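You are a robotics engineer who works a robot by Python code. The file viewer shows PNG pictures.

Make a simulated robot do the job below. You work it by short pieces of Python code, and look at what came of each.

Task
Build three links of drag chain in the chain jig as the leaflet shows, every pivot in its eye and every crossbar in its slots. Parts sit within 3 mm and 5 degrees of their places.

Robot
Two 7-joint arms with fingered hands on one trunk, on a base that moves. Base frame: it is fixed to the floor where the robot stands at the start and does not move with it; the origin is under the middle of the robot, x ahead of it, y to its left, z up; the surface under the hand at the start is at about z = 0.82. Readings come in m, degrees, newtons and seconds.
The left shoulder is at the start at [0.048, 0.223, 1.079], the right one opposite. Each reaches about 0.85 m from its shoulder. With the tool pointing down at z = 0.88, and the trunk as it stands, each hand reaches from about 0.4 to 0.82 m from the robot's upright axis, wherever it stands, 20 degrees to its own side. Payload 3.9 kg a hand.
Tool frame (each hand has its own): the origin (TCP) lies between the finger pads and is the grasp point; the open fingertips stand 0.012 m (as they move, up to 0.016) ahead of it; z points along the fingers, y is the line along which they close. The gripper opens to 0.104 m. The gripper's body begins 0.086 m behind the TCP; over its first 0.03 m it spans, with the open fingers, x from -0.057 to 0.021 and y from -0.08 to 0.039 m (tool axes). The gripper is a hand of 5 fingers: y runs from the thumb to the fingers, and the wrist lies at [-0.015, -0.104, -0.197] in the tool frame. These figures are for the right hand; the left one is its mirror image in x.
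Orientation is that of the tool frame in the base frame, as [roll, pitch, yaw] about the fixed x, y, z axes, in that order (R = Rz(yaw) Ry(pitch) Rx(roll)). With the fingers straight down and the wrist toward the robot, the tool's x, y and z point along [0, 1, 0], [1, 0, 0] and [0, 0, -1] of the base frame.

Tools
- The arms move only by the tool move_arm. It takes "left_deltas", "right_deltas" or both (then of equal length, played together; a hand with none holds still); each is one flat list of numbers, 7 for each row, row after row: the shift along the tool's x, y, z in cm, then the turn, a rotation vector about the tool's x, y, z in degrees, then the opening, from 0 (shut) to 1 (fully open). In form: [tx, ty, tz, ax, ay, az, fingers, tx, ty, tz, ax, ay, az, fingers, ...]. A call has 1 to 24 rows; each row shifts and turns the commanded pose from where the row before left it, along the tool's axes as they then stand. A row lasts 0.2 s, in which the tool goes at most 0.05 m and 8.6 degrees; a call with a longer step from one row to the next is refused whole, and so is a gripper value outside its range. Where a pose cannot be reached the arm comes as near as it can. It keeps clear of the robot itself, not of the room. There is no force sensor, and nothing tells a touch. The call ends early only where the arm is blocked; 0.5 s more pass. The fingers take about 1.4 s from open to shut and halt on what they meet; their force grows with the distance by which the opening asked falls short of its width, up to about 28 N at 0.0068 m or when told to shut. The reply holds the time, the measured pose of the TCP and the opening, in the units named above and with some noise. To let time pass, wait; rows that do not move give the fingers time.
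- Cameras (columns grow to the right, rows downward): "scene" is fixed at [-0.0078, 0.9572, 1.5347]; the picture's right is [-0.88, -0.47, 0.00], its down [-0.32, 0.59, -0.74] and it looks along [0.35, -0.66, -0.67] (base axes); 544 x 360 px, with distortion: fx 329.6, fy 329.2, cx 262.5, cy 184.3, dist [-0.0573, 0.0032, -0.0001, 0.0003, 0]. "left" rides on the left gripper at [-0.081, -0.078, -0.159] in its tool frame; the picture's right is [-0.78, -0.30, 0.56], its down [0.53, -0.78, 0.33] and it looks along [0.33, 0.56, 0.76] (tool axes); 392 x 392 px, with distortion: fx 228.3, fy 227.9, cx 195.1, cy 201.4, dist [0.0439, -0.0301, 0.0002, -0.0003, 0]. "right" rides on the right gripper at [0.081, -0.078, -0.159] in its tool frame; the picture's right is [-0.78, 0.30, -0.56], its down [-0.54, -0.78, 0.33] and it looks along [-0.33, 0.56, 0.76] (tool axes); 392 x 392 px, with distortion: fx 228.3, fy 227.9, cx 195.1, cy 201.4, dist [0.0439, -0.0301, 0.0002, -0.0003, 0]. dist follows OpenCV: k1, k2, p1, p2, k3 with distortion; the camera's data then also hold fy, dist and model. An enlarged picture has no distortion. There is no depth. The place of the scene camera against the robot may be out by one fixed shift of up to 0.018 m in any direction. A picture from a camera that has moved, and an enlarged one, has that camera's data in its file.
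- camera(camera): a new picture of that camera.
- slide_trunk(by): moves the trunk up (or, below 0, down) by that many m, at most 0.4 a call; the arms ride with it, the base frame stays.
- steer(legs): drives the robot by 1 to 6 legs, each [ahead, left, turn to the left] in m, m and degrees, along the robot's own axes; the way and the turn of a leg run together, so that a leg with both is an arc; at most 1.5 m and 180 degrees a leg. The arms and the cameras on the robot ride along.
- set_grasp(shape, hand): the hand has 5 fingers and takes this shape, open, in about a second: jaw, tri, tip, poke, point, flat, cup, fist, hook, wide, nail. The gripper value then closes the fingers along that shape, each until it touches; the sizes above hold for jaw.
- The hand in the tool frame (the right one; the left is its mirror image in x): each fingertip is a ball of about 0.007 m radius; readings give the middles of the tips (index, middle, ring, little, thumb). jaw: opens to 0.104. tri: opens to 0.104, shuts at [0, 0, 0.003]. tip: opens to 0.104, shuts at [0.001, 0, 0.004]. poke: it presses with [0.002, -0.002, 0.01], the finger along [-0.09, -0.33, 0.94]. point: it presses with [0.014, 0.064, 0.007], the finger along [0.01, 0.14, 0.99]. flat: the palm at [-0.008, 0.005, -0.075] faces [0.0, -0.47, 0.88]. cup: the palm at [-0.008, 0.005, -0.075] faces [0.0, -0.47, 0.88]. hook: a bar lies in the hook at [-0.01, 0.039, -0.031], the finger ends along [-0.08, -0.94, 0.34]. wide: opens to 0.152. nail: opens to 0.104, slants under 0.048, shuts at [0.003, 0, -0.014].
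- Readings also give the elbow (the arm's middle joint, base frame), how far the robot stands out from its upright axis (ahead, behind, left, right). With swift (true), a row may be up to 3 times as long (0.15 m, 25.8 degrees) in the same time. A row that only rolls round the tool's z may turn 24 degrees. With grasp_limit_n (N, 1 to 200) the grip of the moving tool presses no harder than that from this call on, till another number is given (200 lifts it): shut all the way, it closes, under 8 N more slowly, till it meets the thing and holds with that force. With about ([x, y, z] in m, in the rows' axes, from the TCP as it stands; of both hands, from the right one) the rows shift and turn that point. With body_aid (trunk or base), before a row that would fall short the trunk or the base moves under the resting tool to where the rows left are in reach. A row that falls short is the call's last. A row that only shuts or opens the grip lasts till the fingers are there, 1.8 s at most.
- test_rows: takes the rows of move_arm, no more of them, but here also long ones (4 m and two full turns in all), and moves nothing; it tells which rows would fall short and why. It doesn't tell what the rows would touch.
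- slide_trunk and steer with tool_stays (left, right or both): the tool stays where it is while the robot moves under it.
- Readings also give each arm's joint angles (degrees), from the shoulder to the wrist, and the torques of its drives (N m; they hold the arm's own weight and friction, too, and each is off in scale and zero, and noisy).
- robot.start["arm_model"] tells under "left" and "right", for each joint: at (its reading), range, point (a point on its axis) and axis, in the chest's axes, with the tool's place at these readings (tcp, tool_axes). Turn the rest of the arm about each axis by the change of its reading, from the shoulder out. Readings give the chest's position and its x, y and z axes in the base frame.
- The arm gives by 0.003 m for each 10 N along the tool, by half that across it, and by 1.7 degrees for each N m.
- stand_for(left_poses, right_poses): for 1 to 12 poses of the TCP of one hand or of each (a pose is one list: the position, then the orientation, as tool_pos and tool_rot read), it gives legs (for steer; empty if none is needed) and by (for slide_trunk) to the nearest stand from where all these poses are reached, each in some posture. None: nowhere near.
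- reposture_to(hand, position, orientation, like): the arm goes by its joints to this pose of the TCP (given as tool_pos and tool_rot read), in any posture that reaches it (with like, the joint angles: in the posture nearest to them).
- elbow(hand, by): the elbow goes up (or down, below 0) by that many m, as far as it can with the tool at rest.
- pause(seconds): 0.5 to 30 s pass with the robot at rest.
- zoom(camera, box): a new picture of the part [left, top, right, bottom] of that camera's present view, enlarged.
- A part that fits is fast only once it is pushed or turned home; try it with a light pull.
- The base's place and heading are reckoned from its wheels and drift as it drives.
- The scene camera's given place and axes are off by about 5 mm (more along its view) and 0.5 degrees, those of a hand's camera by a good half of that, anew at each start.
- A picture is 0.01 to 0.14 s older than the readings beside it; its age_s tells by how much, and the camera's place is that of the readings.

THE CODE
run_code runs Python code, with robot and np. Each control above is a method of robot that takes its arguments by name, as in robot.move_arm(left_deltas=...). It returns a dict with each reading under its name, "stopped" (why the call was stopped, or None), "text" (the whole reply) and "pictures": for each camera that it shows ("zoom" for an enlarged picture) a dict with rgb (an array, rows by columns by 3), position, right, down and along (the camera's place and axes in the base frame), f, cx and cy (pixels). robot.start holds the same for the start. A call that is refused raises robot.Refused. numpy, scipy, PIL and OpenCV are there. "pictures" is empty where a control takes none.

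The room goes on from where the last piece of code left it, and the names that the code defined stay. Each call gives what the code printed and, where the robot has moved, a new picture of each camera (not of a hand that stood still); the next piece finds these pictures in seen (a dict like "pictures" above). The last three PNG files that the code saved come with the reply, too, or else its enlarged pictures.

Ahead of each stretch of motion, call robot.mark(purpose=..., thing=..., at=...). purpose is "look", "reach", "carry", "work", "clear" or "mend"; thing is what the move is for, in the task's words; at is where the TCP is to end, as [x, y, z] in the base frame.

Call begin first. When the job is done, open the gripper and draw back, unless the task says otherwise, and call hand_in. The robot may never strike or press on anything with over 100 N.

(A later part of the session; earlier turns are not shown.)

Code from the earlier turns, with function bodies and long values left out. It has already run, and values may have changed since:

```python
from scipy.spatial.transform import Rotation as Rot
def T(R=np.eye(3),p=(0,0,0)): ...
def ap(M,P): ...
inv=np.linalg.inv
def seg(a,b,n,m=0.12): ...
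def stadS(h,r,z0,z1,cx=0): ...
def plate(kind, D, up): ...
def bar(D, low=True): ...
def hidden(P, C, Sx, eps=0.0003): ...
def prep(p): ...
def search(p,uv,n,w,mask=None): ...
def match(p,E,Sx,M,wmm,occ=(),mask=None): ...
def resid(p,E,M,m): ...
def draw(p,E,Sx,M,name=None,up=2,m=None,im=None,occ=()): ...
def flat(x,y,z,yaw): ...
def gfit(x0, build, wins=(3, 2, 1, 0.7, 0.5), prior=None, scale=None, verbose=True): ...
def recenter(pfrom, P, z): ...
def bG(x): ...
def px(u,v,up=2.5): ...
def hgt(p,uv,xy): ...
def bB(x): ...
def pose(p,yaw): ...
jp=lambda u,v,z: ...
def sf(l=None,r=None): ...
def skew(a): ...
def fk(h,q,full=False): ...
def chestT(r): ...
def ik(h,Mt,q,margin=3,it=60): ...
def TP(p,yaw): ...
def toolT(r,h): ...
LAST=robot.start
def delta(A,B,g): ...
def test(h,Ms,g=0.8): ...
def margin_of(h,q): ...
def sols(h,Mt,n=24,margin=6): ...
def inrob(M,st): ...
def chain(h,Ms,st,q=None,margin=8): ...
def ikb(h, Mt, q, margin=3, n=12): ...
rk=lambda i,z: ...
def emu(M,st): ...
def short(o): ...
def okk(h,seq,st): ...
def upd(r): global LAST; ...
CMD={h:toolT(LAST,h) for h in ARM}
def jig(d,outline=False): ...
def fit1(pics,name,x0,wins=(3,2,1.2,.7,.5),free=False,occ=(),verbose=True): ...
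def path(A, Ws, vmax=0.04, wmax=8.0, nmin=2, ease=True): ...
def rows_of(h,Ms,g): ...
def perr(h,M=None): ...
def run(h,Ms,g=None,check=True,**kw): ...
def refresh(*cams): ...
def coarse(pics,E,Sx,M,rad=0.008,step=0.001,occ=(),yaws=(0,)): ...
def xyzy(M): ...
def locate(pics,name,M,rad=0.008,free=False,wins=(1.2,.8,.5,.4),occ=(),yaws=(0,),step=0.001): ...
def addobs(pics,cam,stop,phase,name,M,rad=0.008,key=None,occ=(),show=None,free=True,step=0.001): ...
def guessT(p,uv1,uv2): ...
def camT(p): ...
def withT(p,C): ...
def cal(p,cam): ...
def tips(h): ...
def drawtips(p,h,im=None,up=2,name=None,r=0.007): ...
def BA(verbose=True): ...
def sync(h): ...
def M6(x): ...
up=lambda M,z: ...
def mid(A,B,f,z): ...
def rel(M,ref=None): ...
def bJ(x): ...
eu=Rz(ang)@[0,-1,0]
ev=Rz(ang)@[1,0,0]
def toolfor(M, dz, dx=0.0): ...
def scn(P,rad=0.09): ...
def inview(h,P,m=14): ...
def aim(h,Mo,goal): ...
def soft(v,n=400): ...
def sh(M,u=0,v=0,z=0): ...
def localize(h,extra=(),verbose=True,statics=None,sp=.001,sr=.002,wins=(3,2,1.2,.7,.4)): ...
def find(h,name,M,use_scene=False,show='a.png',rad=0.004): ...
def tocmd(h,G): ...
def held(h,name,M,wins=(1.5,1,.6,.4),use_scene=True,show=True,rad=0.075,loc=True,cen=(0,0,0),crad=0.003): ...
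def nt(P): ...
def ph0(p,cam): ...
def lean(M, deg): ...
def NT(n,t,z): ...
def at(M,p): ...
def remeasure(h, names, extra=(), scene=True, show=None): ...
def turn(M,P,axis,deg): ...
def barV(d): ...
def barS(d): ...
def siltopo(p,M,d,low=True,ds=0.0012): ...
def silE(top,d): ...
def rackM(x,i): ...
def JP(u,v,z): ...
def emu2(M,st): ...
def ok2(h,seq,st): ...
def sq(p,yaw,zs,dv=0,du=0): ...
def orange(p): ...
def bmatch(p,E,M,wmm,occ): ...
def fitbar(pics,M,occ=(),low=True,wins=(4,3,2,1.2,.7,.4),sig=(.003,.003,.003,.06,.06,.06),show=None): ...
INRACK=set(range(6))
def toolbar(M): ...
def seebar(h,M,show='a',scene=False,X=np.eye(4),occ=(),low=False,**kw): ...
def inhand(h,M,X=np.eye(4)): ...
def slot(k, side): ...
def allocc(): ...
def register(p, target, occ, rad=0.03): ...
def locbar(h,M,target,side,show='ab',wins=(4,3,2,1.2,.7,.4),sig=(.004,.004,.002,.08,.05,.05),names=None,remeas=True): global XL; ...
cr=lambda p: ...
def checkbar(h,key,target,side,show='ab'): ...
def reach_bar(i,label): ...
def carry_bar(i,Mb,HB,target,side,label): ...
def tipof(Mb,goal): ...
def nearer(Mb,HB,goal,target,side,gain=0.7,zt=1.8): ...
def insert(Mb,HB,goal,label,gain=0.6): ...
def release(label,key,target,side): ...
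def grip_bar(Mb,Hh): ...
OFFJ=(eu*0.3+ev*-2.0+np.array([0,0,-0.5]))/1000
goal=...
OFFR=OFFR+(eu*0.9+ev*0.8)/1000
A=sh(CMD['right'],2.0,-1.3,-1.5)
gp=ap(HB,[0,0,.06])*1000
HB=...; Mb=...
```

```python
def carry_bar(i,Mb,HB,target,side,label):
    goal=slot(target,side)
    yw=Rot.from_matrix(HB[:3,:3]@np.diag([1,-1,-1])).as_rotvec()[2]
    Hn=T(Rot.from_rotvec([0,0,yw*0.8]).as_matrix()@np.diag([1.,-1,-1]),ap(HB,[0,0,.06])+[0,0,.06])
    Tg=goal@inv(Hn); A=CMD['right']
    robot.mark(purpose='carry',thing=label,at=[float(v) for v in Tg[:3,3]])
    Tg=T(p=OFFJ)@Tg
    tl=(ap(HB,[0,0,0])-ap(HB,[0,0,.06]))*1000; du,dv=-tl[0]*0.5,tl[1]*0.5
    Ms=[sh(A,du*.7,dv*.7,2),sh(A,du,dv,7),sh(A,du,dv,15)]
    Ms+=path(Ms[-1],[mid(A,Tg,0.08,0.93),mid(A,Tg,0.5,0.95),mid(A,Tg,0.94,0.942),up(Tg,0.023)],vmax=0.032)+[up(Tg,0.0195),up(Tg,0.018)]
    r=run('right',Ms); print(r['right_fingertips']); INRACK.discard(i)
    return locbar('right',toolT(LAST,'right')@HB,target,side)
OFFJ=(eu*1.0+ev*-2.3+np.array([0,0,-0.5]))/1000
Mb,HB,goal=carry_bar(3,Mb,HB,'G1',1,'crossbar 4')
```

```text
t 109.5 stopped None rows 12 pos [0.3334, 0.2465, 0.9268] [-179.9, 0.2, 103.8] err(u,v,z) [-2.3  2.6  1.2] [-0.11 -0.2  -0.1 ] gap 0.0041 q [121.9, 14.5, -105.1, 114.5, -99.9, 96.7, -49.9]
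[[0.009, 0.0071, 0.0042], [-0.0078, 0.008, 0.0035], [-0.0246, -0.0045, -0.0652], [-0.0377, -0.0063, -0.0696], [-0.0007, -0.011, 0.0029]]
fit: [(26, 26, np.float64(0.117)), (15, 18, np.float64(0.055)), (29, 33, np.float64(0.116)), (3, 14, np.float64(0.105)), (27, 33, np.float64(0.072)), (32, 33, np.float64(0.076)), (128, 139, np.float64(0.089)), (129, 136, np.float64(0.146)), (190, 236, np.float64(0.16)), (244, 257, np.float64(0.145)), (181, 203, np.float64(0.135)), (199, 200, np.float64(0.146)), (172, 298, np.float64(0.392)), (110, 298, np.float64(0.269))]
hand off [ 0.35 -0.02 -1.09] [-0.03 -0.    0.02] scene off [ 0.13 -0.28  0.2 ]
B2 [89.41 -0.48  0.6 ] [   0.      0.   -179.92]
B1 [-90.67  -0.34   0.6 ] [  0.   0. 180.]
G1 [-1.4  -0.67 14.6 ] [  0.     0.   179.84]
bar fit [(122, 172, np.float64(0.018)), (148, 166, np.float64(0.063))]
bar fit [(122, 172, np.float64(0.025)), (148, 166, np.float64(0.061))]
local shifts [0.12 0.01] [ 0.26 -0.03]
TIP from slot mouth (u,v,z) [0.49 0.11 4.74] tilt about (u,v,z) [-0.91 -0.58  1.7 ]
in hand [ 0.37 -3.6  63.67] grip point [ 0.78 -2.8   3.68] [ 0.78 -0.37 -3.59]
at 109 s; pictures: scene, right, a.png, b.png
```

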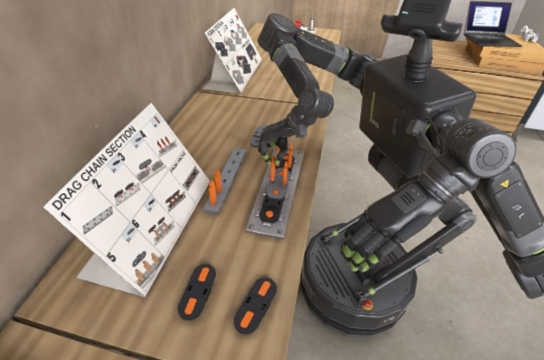

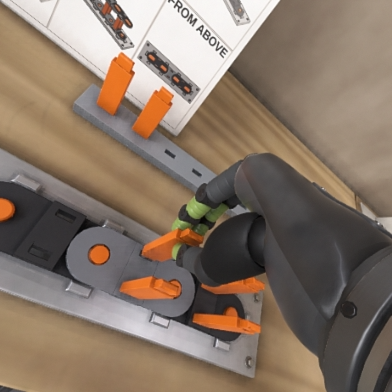

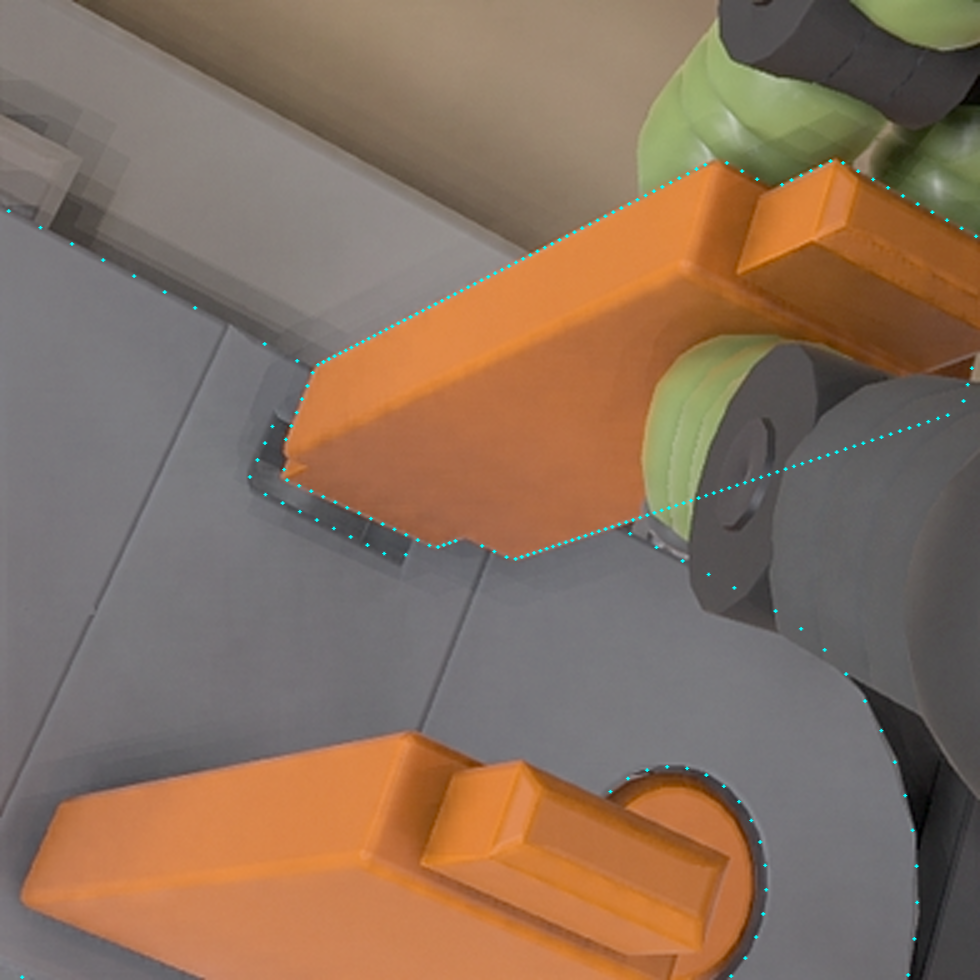

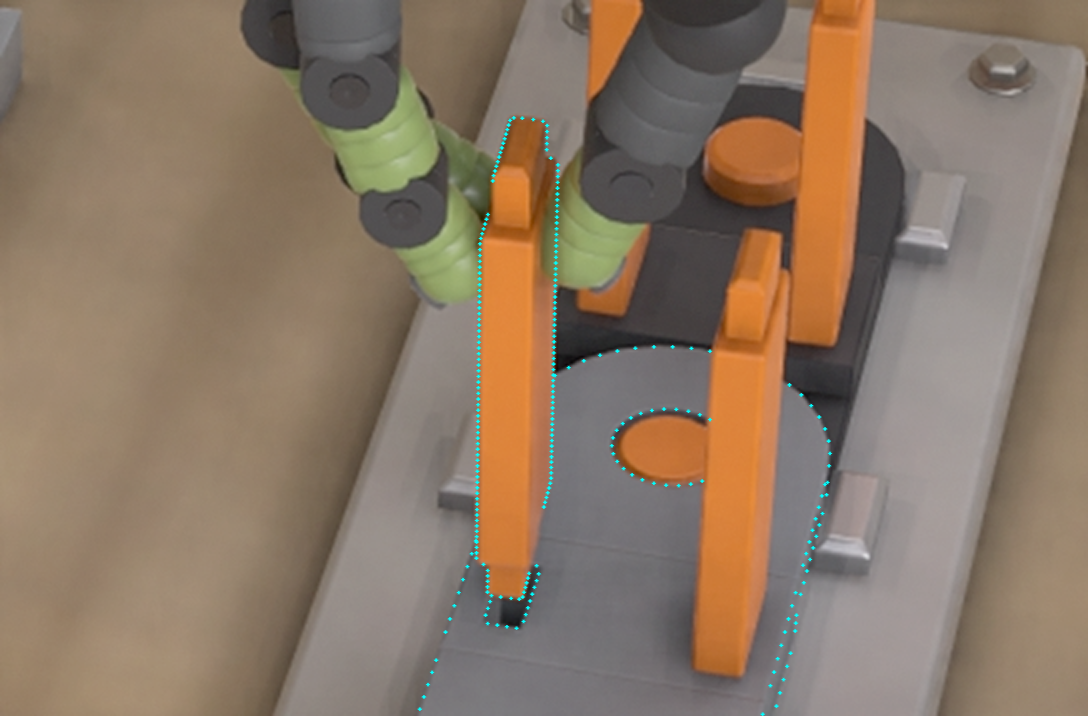

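```python
def insert(Mb,HB,goal,label,gain=0.5,bu=0,bv=0):
    tp=tipof(Mb,goal); robot.mark(purpose='work',thing=label,at=[float(v) for v in sh(toolT(LAST,'right'),0,0,-11-tp[2])[:3,3]])
    e0=perr('right')[0]; tq0=LAST['right_joint torques']; z0=tp[2]
    A=sh(CMD['right'],bu-tp[0]*gain*(abs(tp[0])>0.5),bv-tp[1]*gain*(abs(tp[1])>0.5),0)
    r=run('right',[sh(A,0,0,-0.5*z0),sh(A,0,0,-z0-1),sh(A,0,0,-z0-4.0)]); d=perr('right')[0]-e0; print(d,tq0,r['right_joint torques'])
    if d[2]>1.8 or tq0[0]-r['right_joint torques'][0]>1.5: print('RESISTANCE'); return False
    r=run('right',[sh(A,0,0,-z0-8),sh(A,0,0,-z0-11),sh(A,0,0,-z0-12.7)]); print(perr('right')[0]-e0,r['right_joint torques']); return True
ok=insert(Mb,HB,goal,'crossbar 4',bv=0.4)
Mb,HB,goal=locbar('right',toolT(LAST,'right')@HB,'G1',1)
```

```text
t 110.4 stopped None rows 3 pos [0.3331, 0.2481, 0.9178] [-179.9, 0.3, 103.8] err(u,v,z) [-4.   2.4  1. ] [-0.11 -0.3  -0.1 ] gap 0.0041 q [121.7, 14.0, -106.2, 114.6, -100.4, 95.9, -49.2]
[-1.7 -0.2 -0.2] [14.02, 2.83, 5.2, -1.21, -0.47, 0.77, 0.39] [14.43, 2.96, 4.94, -0.75, -0.46, 0.57, 0.39]
t 111.3 stopped None rows 3 pos [0.3342, 0.245, 0.9103] [-179.9, 0.1, 103.8] err(u,v,z) [-0.7  2.6  2.2] [-0.1 -0.1 -0.1] gap 0.0047 q [121.0, 14.1, -106.9, 115.2, -101.4, 95.5, -48.2]
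[1.6 0.  1. ] [13.03, 2.64, 4.68, -0.61, -0.33, 0.7, 0.29]
fit: [(25, 26, np.float64(0.136)), (15, 17, np.float64(0.074)), (31, 33, np.float64(0.098)), (1, 12, np.float64(0.02)), (31, 33, np.float64(0.026)), (31, 33, np.float64(0.088)), (119, 137, np.float64(0.107)), (111, 137, np.float64(0.206)), (185, 235, np.float64(0.152)), (248, 257, np.float64(0.142)), (161, 192, np.float64(0.112)), (183, 183, np.float64(0.155)), (170, 306, np.float64(0.363)), (111, 306, np.float64(0.283))]
hand off [ 0.09 -0.22 -0.86] [-0.09 -0.02  0.15] scene off [ 0.16 -0.33  0.14]
B2 [89.34 -0.4   0.6 ] [  0.     0.   179.95]
B1 [-90.65  -0.32   0.6 ] [  0.     0.   179.92]
G1 [-1.15 -0.54 14.6 ] [  0.     0.   179.48]
bar fit [(110, 172, np.float64(0.021)), (131, 173, np.float64(0.057))]
bar fit [(110, 172, np.float64(0.032)), (130, 173, np.float64(0.062))]
local shifts [0.12 0.01] [ 0.33 -0.1 ]
TIP from slot mouth (u,v,z) [  0.43   0.42 -11.4 ] tilt about (u,v,z) [-0.4  -0.03 -0.3 ]
in hand [ 1.31 -3.46 63.53] grip point [ 1.16 -3.15  3.53] [ 0.29  0.15 -1.11]
at 111 s; pictures: scene, right, a.png, b.png
```

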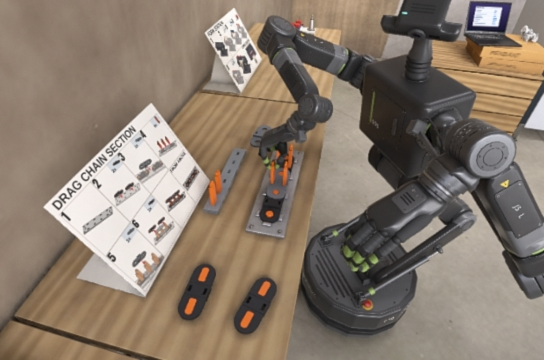

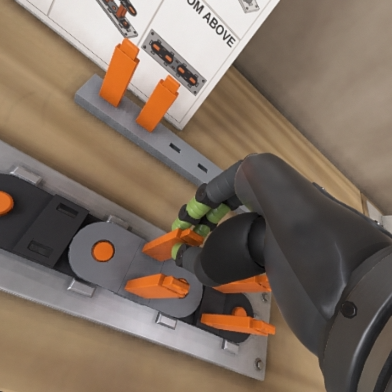

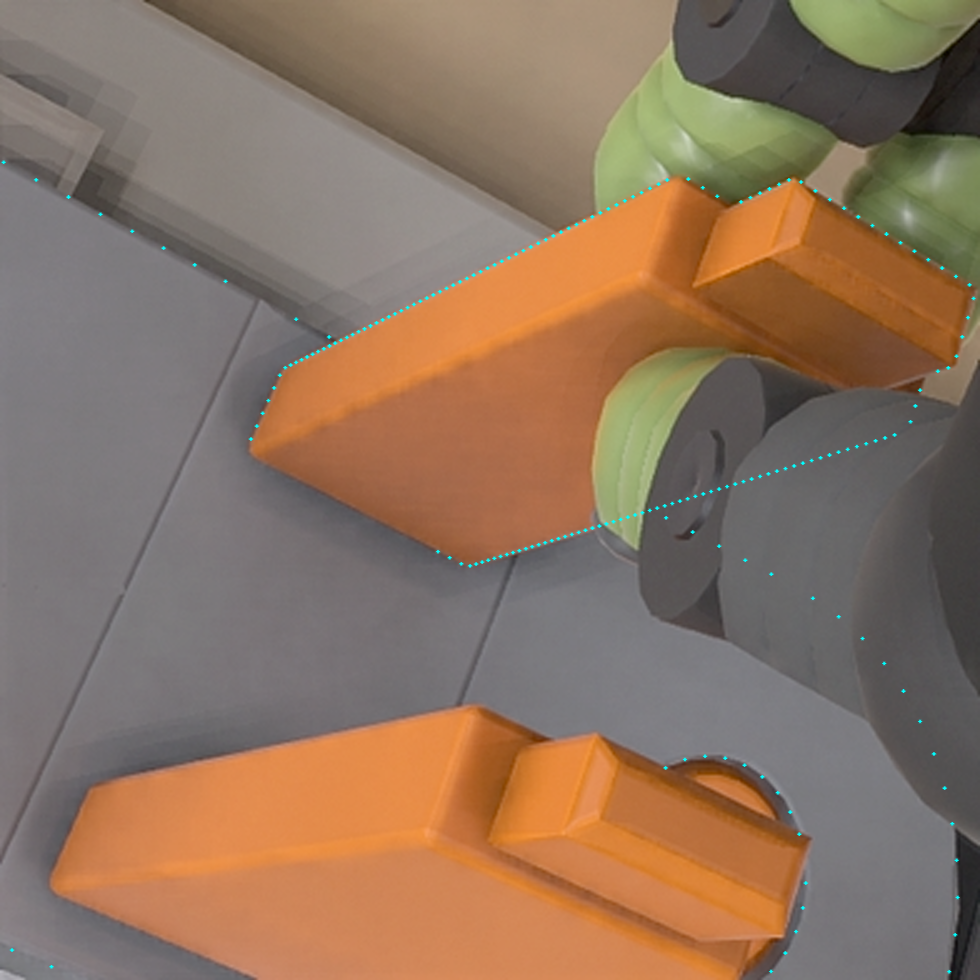

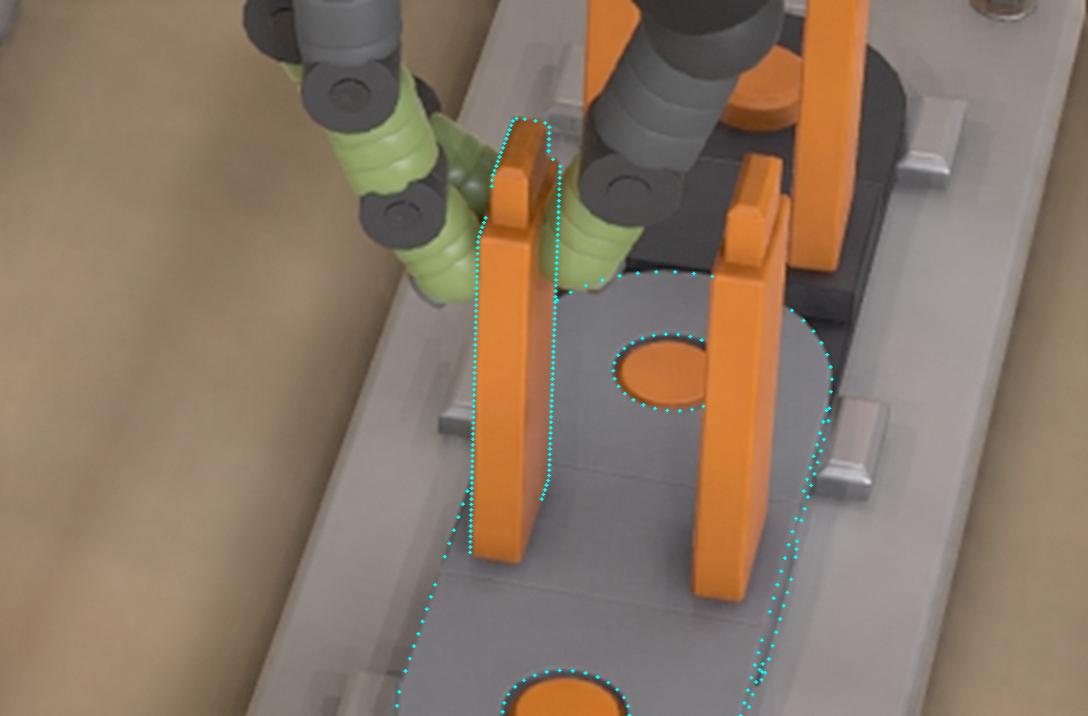

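```python
Mb=release('crossbar 4','c4','G1',1)
print(np.round([OFFR@eu*1000,OFFR@ev*1000,OFFR[2]*1000],2))
```

```text
t 113.4 stopped None rows 4 pos [0.335, 0.2472, 0.9465] [-179.9, 0.2, 103.8] err(u,v,z) [-2.6  4.   1.4] [-0.11 -0.2  -0.1 ] gap 0.0203 q [124.2, 14.8, -103.6, 113.6, -97.5, 97.5, -51.7]
bar fit [(168, 168, np.float64(0.037))]
c4 base off [-0.04  0.02  0.38] top off [0.08 0.09 0.38] tilt [-0.05  0.08 -0.15]
[ 1.15 -1.15 -0.31]
at 113 s; pictures: scene, right, b.png
```

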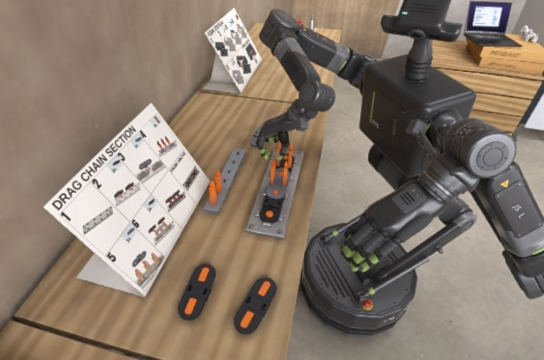

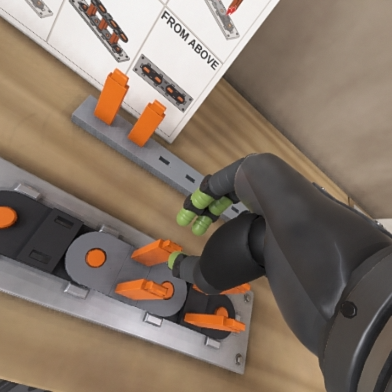

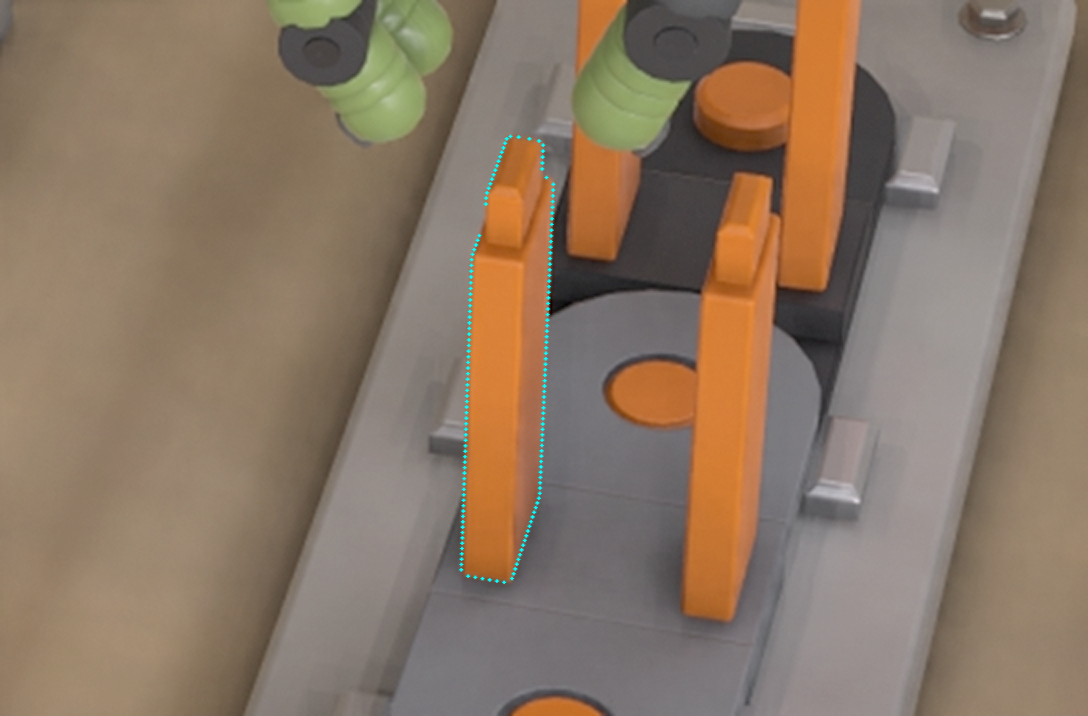

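```python
OFFR=eu*0.0022+ev*(-0.002)+np.array([0,0,-0.0003])
Mb,HB=reach_bar(4,'crossbar 5')
print(np.round(ap(HB,[0,0,.06])*1000,2))
```

```text
t 115.8 stopped None rows 10 pos [0.457, 0.3576, 0.9005] [179.9, 0.0, 105.8] err(u,v,z) [-1.2  3.6  0.1] [ 0.1  -0.   -0.12] gap 0.024 q [114.7, 11.7, -110.5, 81.8, -107.9, 82.7, -76.7]
bar fit [(137, 169, np.float64(0.035))]
in hand [-0.01 -1.75 63.77] grip point [ 0.01 -1.67  3.77] [ 0.08 -0.01  0.51]
[[0.0087, 0.017, 0.0036], [-0.0083, 0.0185, 0.0029], [-0.0247, -0.0071, -0.0558], [-0.0359, -0.0083, -0.0632], [-0.0008, -0.0152, 0.0019]]
[ 0.01 -1.67  3.77]
at 116 s; pictures: scene, right, a.png
```

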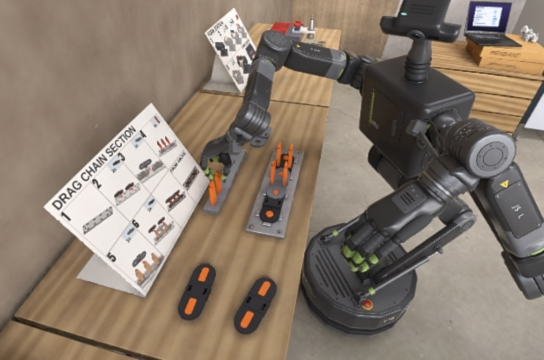

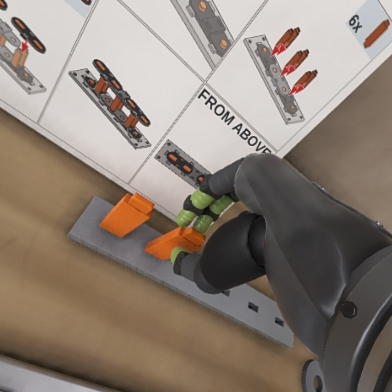

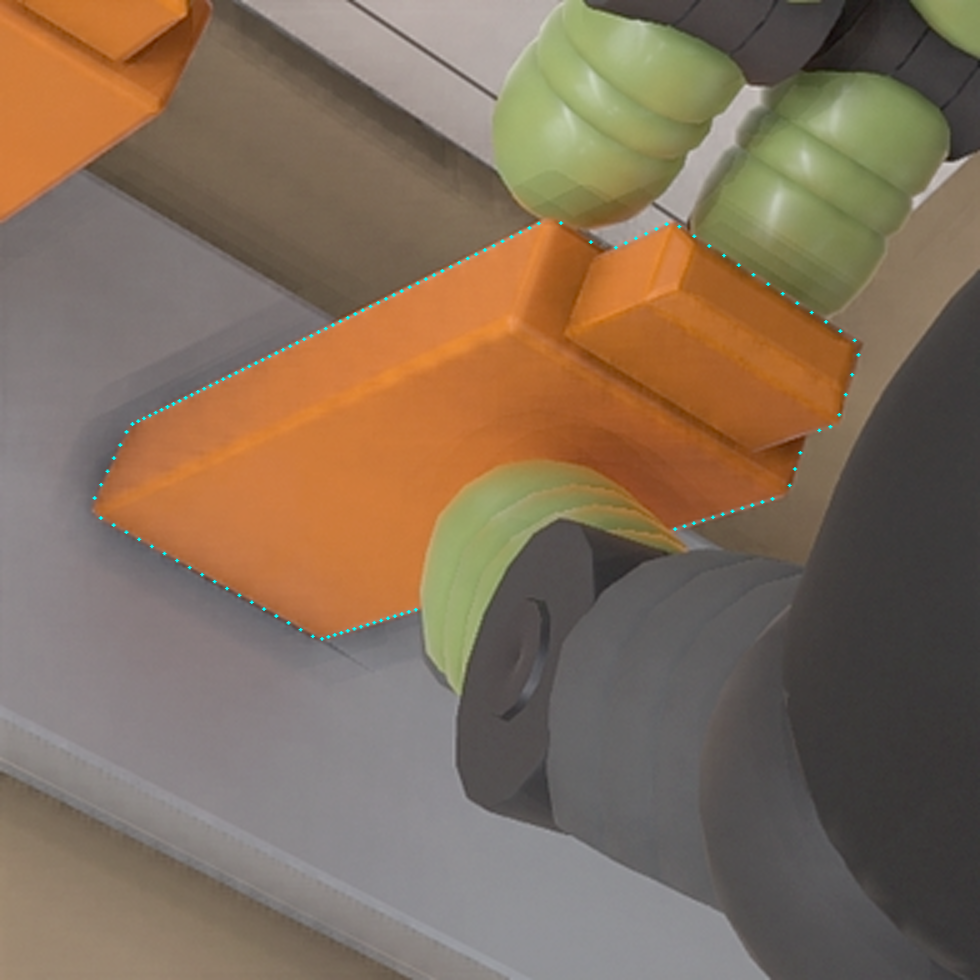

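```python
Mb,HB=grip_bar(Mb,HB)
print(np.round([OFFJ@eu*1000,OFFJ@ev*1000,OFFJ[2]*1000],2))
```

```text
off by [-0.41 -0.07  0.23]
t 117.2 stopped None rows 1 pos [0.4576, 0.3583, 0.9003] [179.9, 0.1, 105.7] err(u,v,z) [-1.7  4.3 -0.1] [ 0.1  -0.1  -0.22] gap 0.0051 q [114.7, 11.8, -110.6, 81.8, -107.9, 82.6, -76.8]
bar fit [(125, 169, np.float64(0.028))]
[[0.0091, 0.009, 0.004], [-0.0086, 0.0081, 0.0033], [-0.0247, -0.0065, -0.0575], [-0.0359, -0.0083, -0.0632], [0.0, -0.011, 0.0024]]
in hand [-0.26 -2.63 62.58] grip point [-0.17 -3.24  2.58] [-0.58 -0.07  2.25]
[ 1.  -2.3 -0.5]
at 117 s; pictures: scene, right, a.png
```

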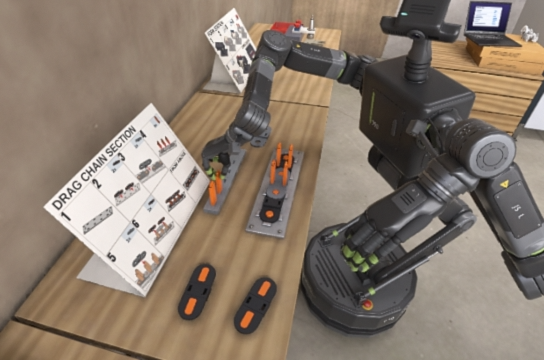

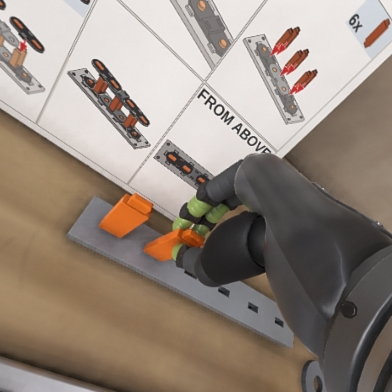

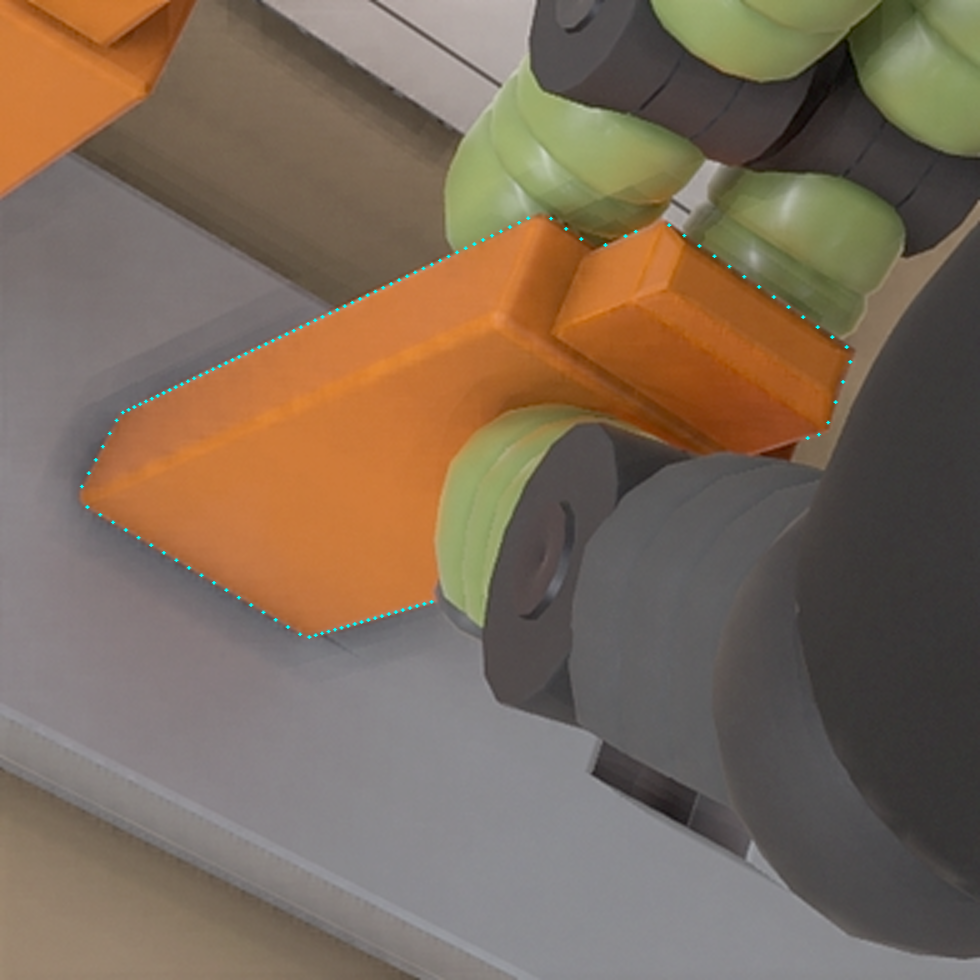

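```python
OFFJ=eu*0.0020+ev*(-0.0020)+np.array([0,0,-0.0007])
Mb,HB,goal=carry_bar(4,Mb,HB,'B1',-1,'crossbar 5')
```

```text
t 120.2 stopped None rows 13 pos [0.2724, 0.3228, 0.9276] [-179.9, 0.0, 107.2] err(u,v,z) [-2.2  2.6  1.4] [-0.1  -0.   -0.39] gap 0.0051 q [120.4, -0.7, -102.8, 98.2, -99.0, 96.2, -53.9]
[[0.0089, 0.0077, 0.0032], [-0.0086, 0.0081, 0.0033], [-0.0247, -0.0057, -0.0648], [-0.0366, -0.0066, -0.0704], [0.0, -0.011, 0.0024]]
fit: [(26, 26, np.float64(0.195)), (33, 33, np.float64(0.066)), (32, 33, np.float64(0.034)), (31, 33, np.float64(0.078)), (25, 33, np.float64(0.046)), (40, 40, np.float64(0.153)), (109, 122, np.float64(0.105)), (45, 138, np.float64(0.323)), (199, 221, np.float64(0.109)), (240, 248, np.float64(0.136)), (107, 142, np.float64(0.104)), (141, 166, np.float64(0.165)), (165, 304, np.float64(0.407)), (55, 304, np.float64(0.263))]
hand off [1.48 0.12 0.52] [ 0.02 -0.03  0.04] scene off [ 0.12 -0.04  0.14]
B2 [89.26 -1.05  0.6 ] [   0.     0.  -179.8]
B1 [-90.54  -0.61   0.6 ] [  0.     0.   179.95]
G1 [-1.06 -0.98 14.6 ] [  0.    0.  179.5]
bar fit [(124, 172, np.float64(0.067)), (134, 165, np.float64(0.087))]
bar fit [(125, 172, np.float64(0.061)), (134, 165, np.float64(0.071))]
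local shifts [0.16 0.07] [ 0.23 -0.2 ]
TIP from slot mouth (u,v,z) [-1.03  0.46  6.07] tilt about (u,v,z) [-0.6   1.04 -1.66]
in hand [ 1.79 -3.58 64.75] grip point [ 0.68 -3.06  4.76] [0.53 1.05 3.08]
at 120 s; pictures: scene, right, a.png, b.png
```

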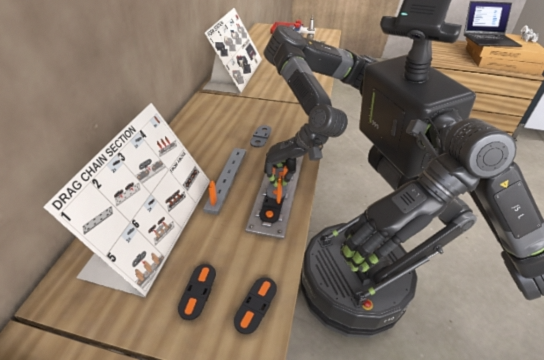

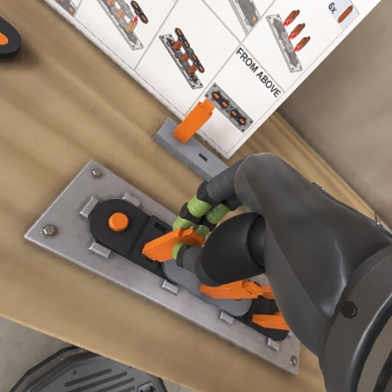

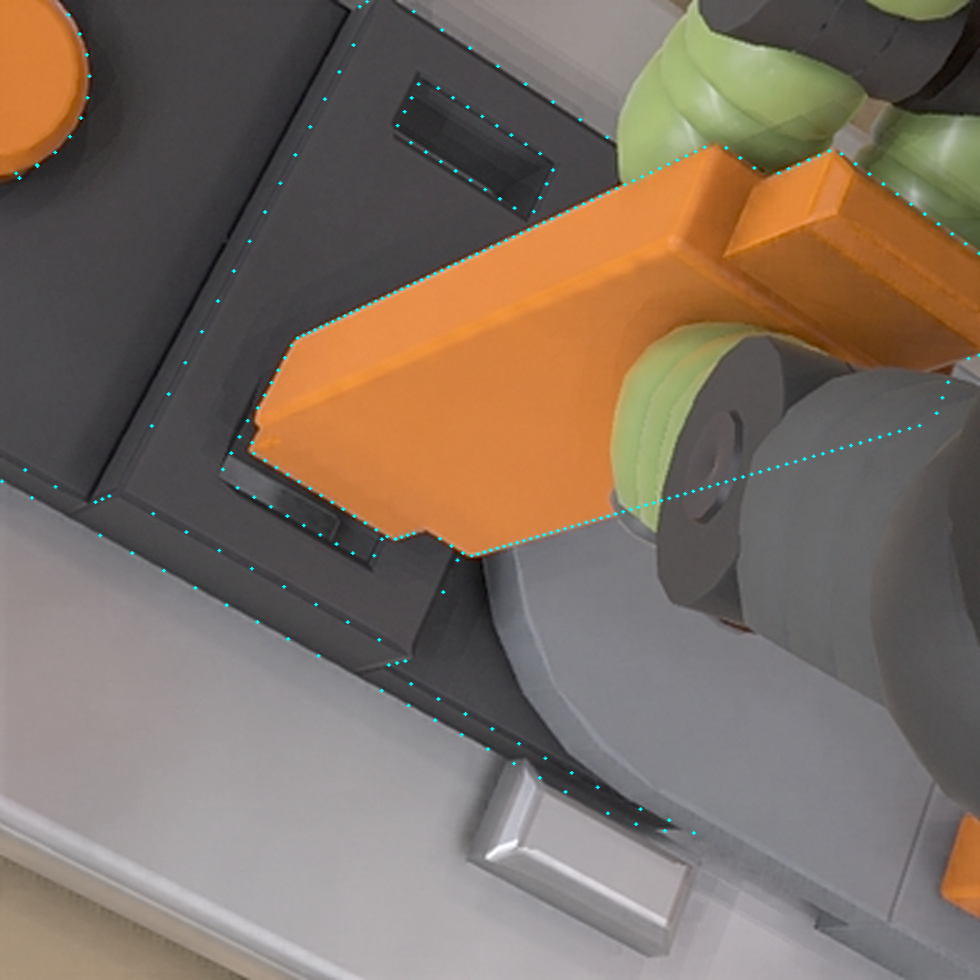

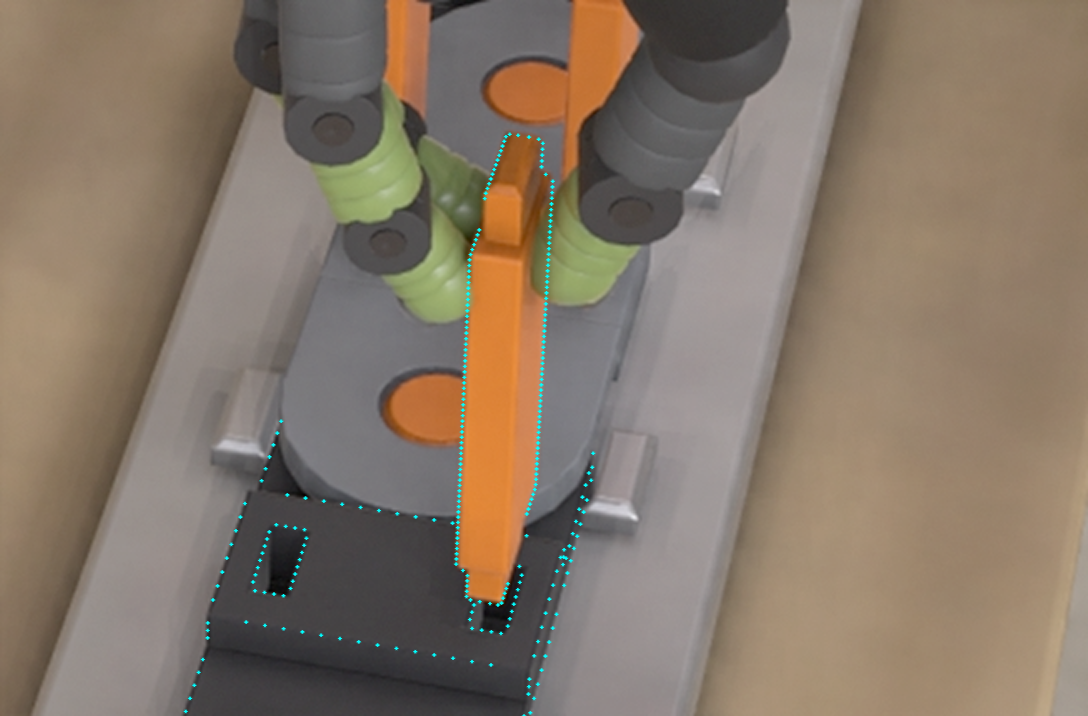

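```python
Mb,HB,goal=nearer(Mb,HB,goal,'B1',-1,gain=0.55,zt=2.2)
```

```text
t 121.2 stopped None rows 3 pos [0.2709, 0.3224, 0.9232] [179.7, 1.3, 108.9] err(u,v,z) [-1.4  2.   0.8] [-0.24 -0.24 -0.35] gap 0.0051 q [118.4, -1.3, -102.6, 97.6, -100.7, 97.0, -55.9]
fit: [(23, 26, np.float64(0.022)), (27, 33, np.float64(0.098)), (32, 33, np.float64(0.067)), (25, 28, np.float64(0.072)), (27, 33, np.float64(0.116)), (39, 40, np.float64(0.099)), (110, 115, np.float64(0.108)), (34, 134, np.float64(0.341)), (199, 213, np.float64(0.094)), (228, 237, np.float64(0.134)), (106, 134, np.float64(0.102)), (132, 166, np.float64(0.167)), (180, 309, np.float64(0.353)), (45, 309, np.float64(0.411))]
hand off [ 0.52 -0.32  0.4 ] [-0.11 -0.01  0.09] scene off [ 0.18 -0.4   0.16]
B2 [89.15 -0.53  0.6 ] [   0.      0.   -179.82]
B1 [-90.62  -0.27   0.6 ] [  0.     0.   179.94]
G1 [-1.21 -0.57 14.6 ] [  0.     0.   179.49]
bar fit [(122, 172, np.float64(0.034)), (121, 155, np.float64(0.072))]
bar fit [(123, 172, np.float64(0.042)), (122, 155, np.float64(0.057))]
local shifts [0.1  0.11] [ 0.49 -0.15]
TIP from slot mouth (u,v,z) [-0.61 -0.77  2.24] tilt about (u,v,z) [-0.23 -0.32  0.29]
in hand [ 2.38 -2.93 64.  ] grip point [ 1.23 -2.39  4.01] [0.54 1.08 2.89]
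at 121 s; pictures: scene, right, a.png, b.png
```

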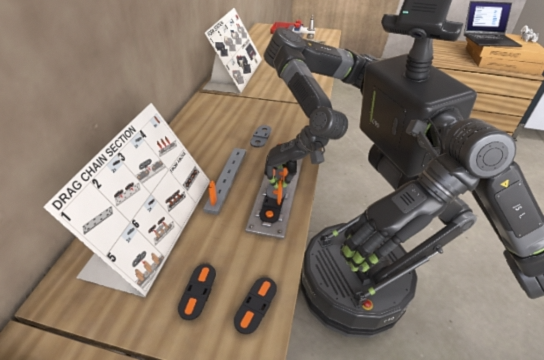

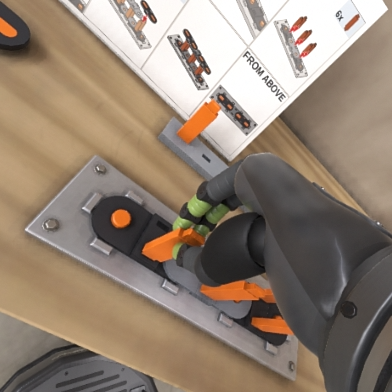

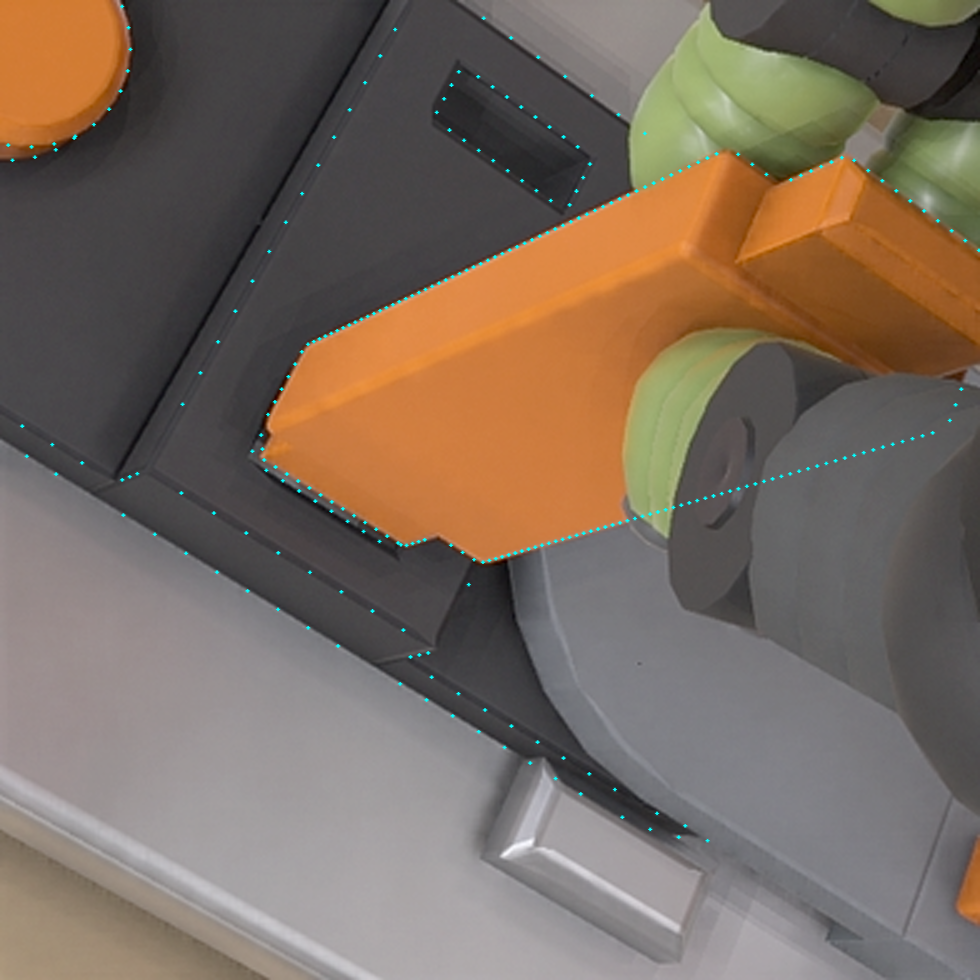

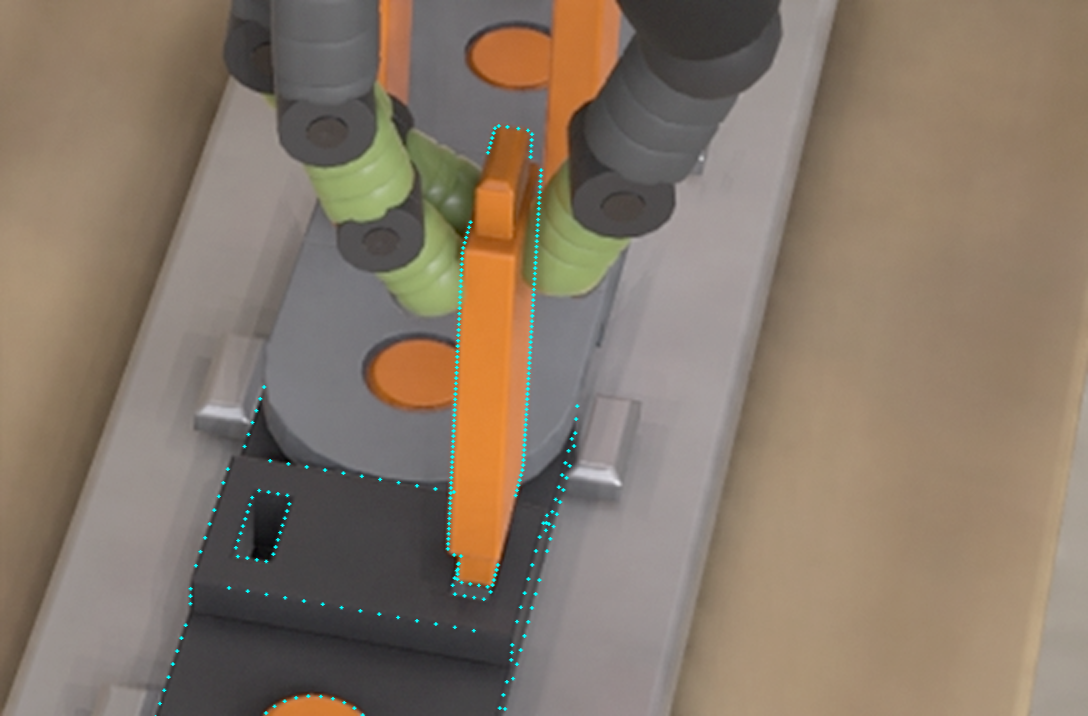

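```python
ok=insert(Mb,HB,goal,'crossbar 5',bv=0.3)
Mb,HB,goal=locbar('right',toolT(LAST,'right')@HB,'B1',-1)
```

```text
t 122.2 stopped None rows 3 pos [0.2717, 0.3242, 0.9167] [179.7, 1.3, 108.9] err(u,v,z) [-3.2  2.6  0.6] [-0.24 -0.24 -0.35] gap 0.0051 q [117.9, -1.3, -103.1, 97.7, -101.2, 96.6, -55.6]
[-1.8  0.6 -0.2] [15.23, 3.87, 5.43, -1.1, -0.52, 0.67, 0.31] [14.8, 3.73, 5.2, -0.68, -0.62, 0.58, 0.33]
t 122.9 stopped None rows 3 pos [0.272, 0.3228, 0.9098] [179.7, 1.3, 109.0] err(u,v,z) [-1.8  2.5  2.4] [-0.24 -0.24 -0.25] gap 0.0052 q [117.3, -1.4, -103.8, 98.1, -101.9, 96.2, -54.9]
[-0.4  0.5  1.6] [13.17, 3.72, 4.57, -1.24, -0.33, 0.49, 0.35]
fit: [(24, 26, np.float64(0.029)), (31, 33, np.float64(0.036)), (31, 33, np.float64(0.032)), (31, 33, np.float64(0.096)), (26, 33, np.float64(0.059)), (40, 40, np.float64(0.117)), (100, 117, np.float64(0.132)), (31, 138, np.float64(0.314)), (191, 212, np.float64(0.109)), (227, 238, np.float64(0.155)), (111, 147, np.float64(0.099)), (121, 164, np.float64(0.257)), (161, 304, np.float64(0.451)), (40, 304, np.float64(0.362))]
hand off [ 0.4   0.48 -0.6 ] [ 0.02 -0.01 -0.  ] scene off [0.15 0.07 0.2 ]
B2 [89.17 -1.19  0.6 ] [   0.      0.   -179.81]
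B1 [-90.64  -0.78   0.6 ] [  0.     0.   179.88]
G1 [-1.29 -1.08 14.6 ] [  0.     0.   179.42]
bar fit [(99, 173, np.float64(0.055)), (101, 155, np.float64(0.042))]
bar fit [(101, 174, np.float64(0.045)), (104, 155, np.float64(0.046))]
local shifts [ 0.51 -0.16] [-0.17 -0.2 ]
TIP from slot mouth (u,v,z) [ -1.26  -0.41 -12.15] tilt about (u,v,z) [-1.25  0.63  1.01]
in hand [ 2.65 -4.87 63.98] grip point [ 0.58 -3.27  4.03] [1.57 1.94 2.22]
at 123 s; pictures: scene, right, a.png, b.png
```

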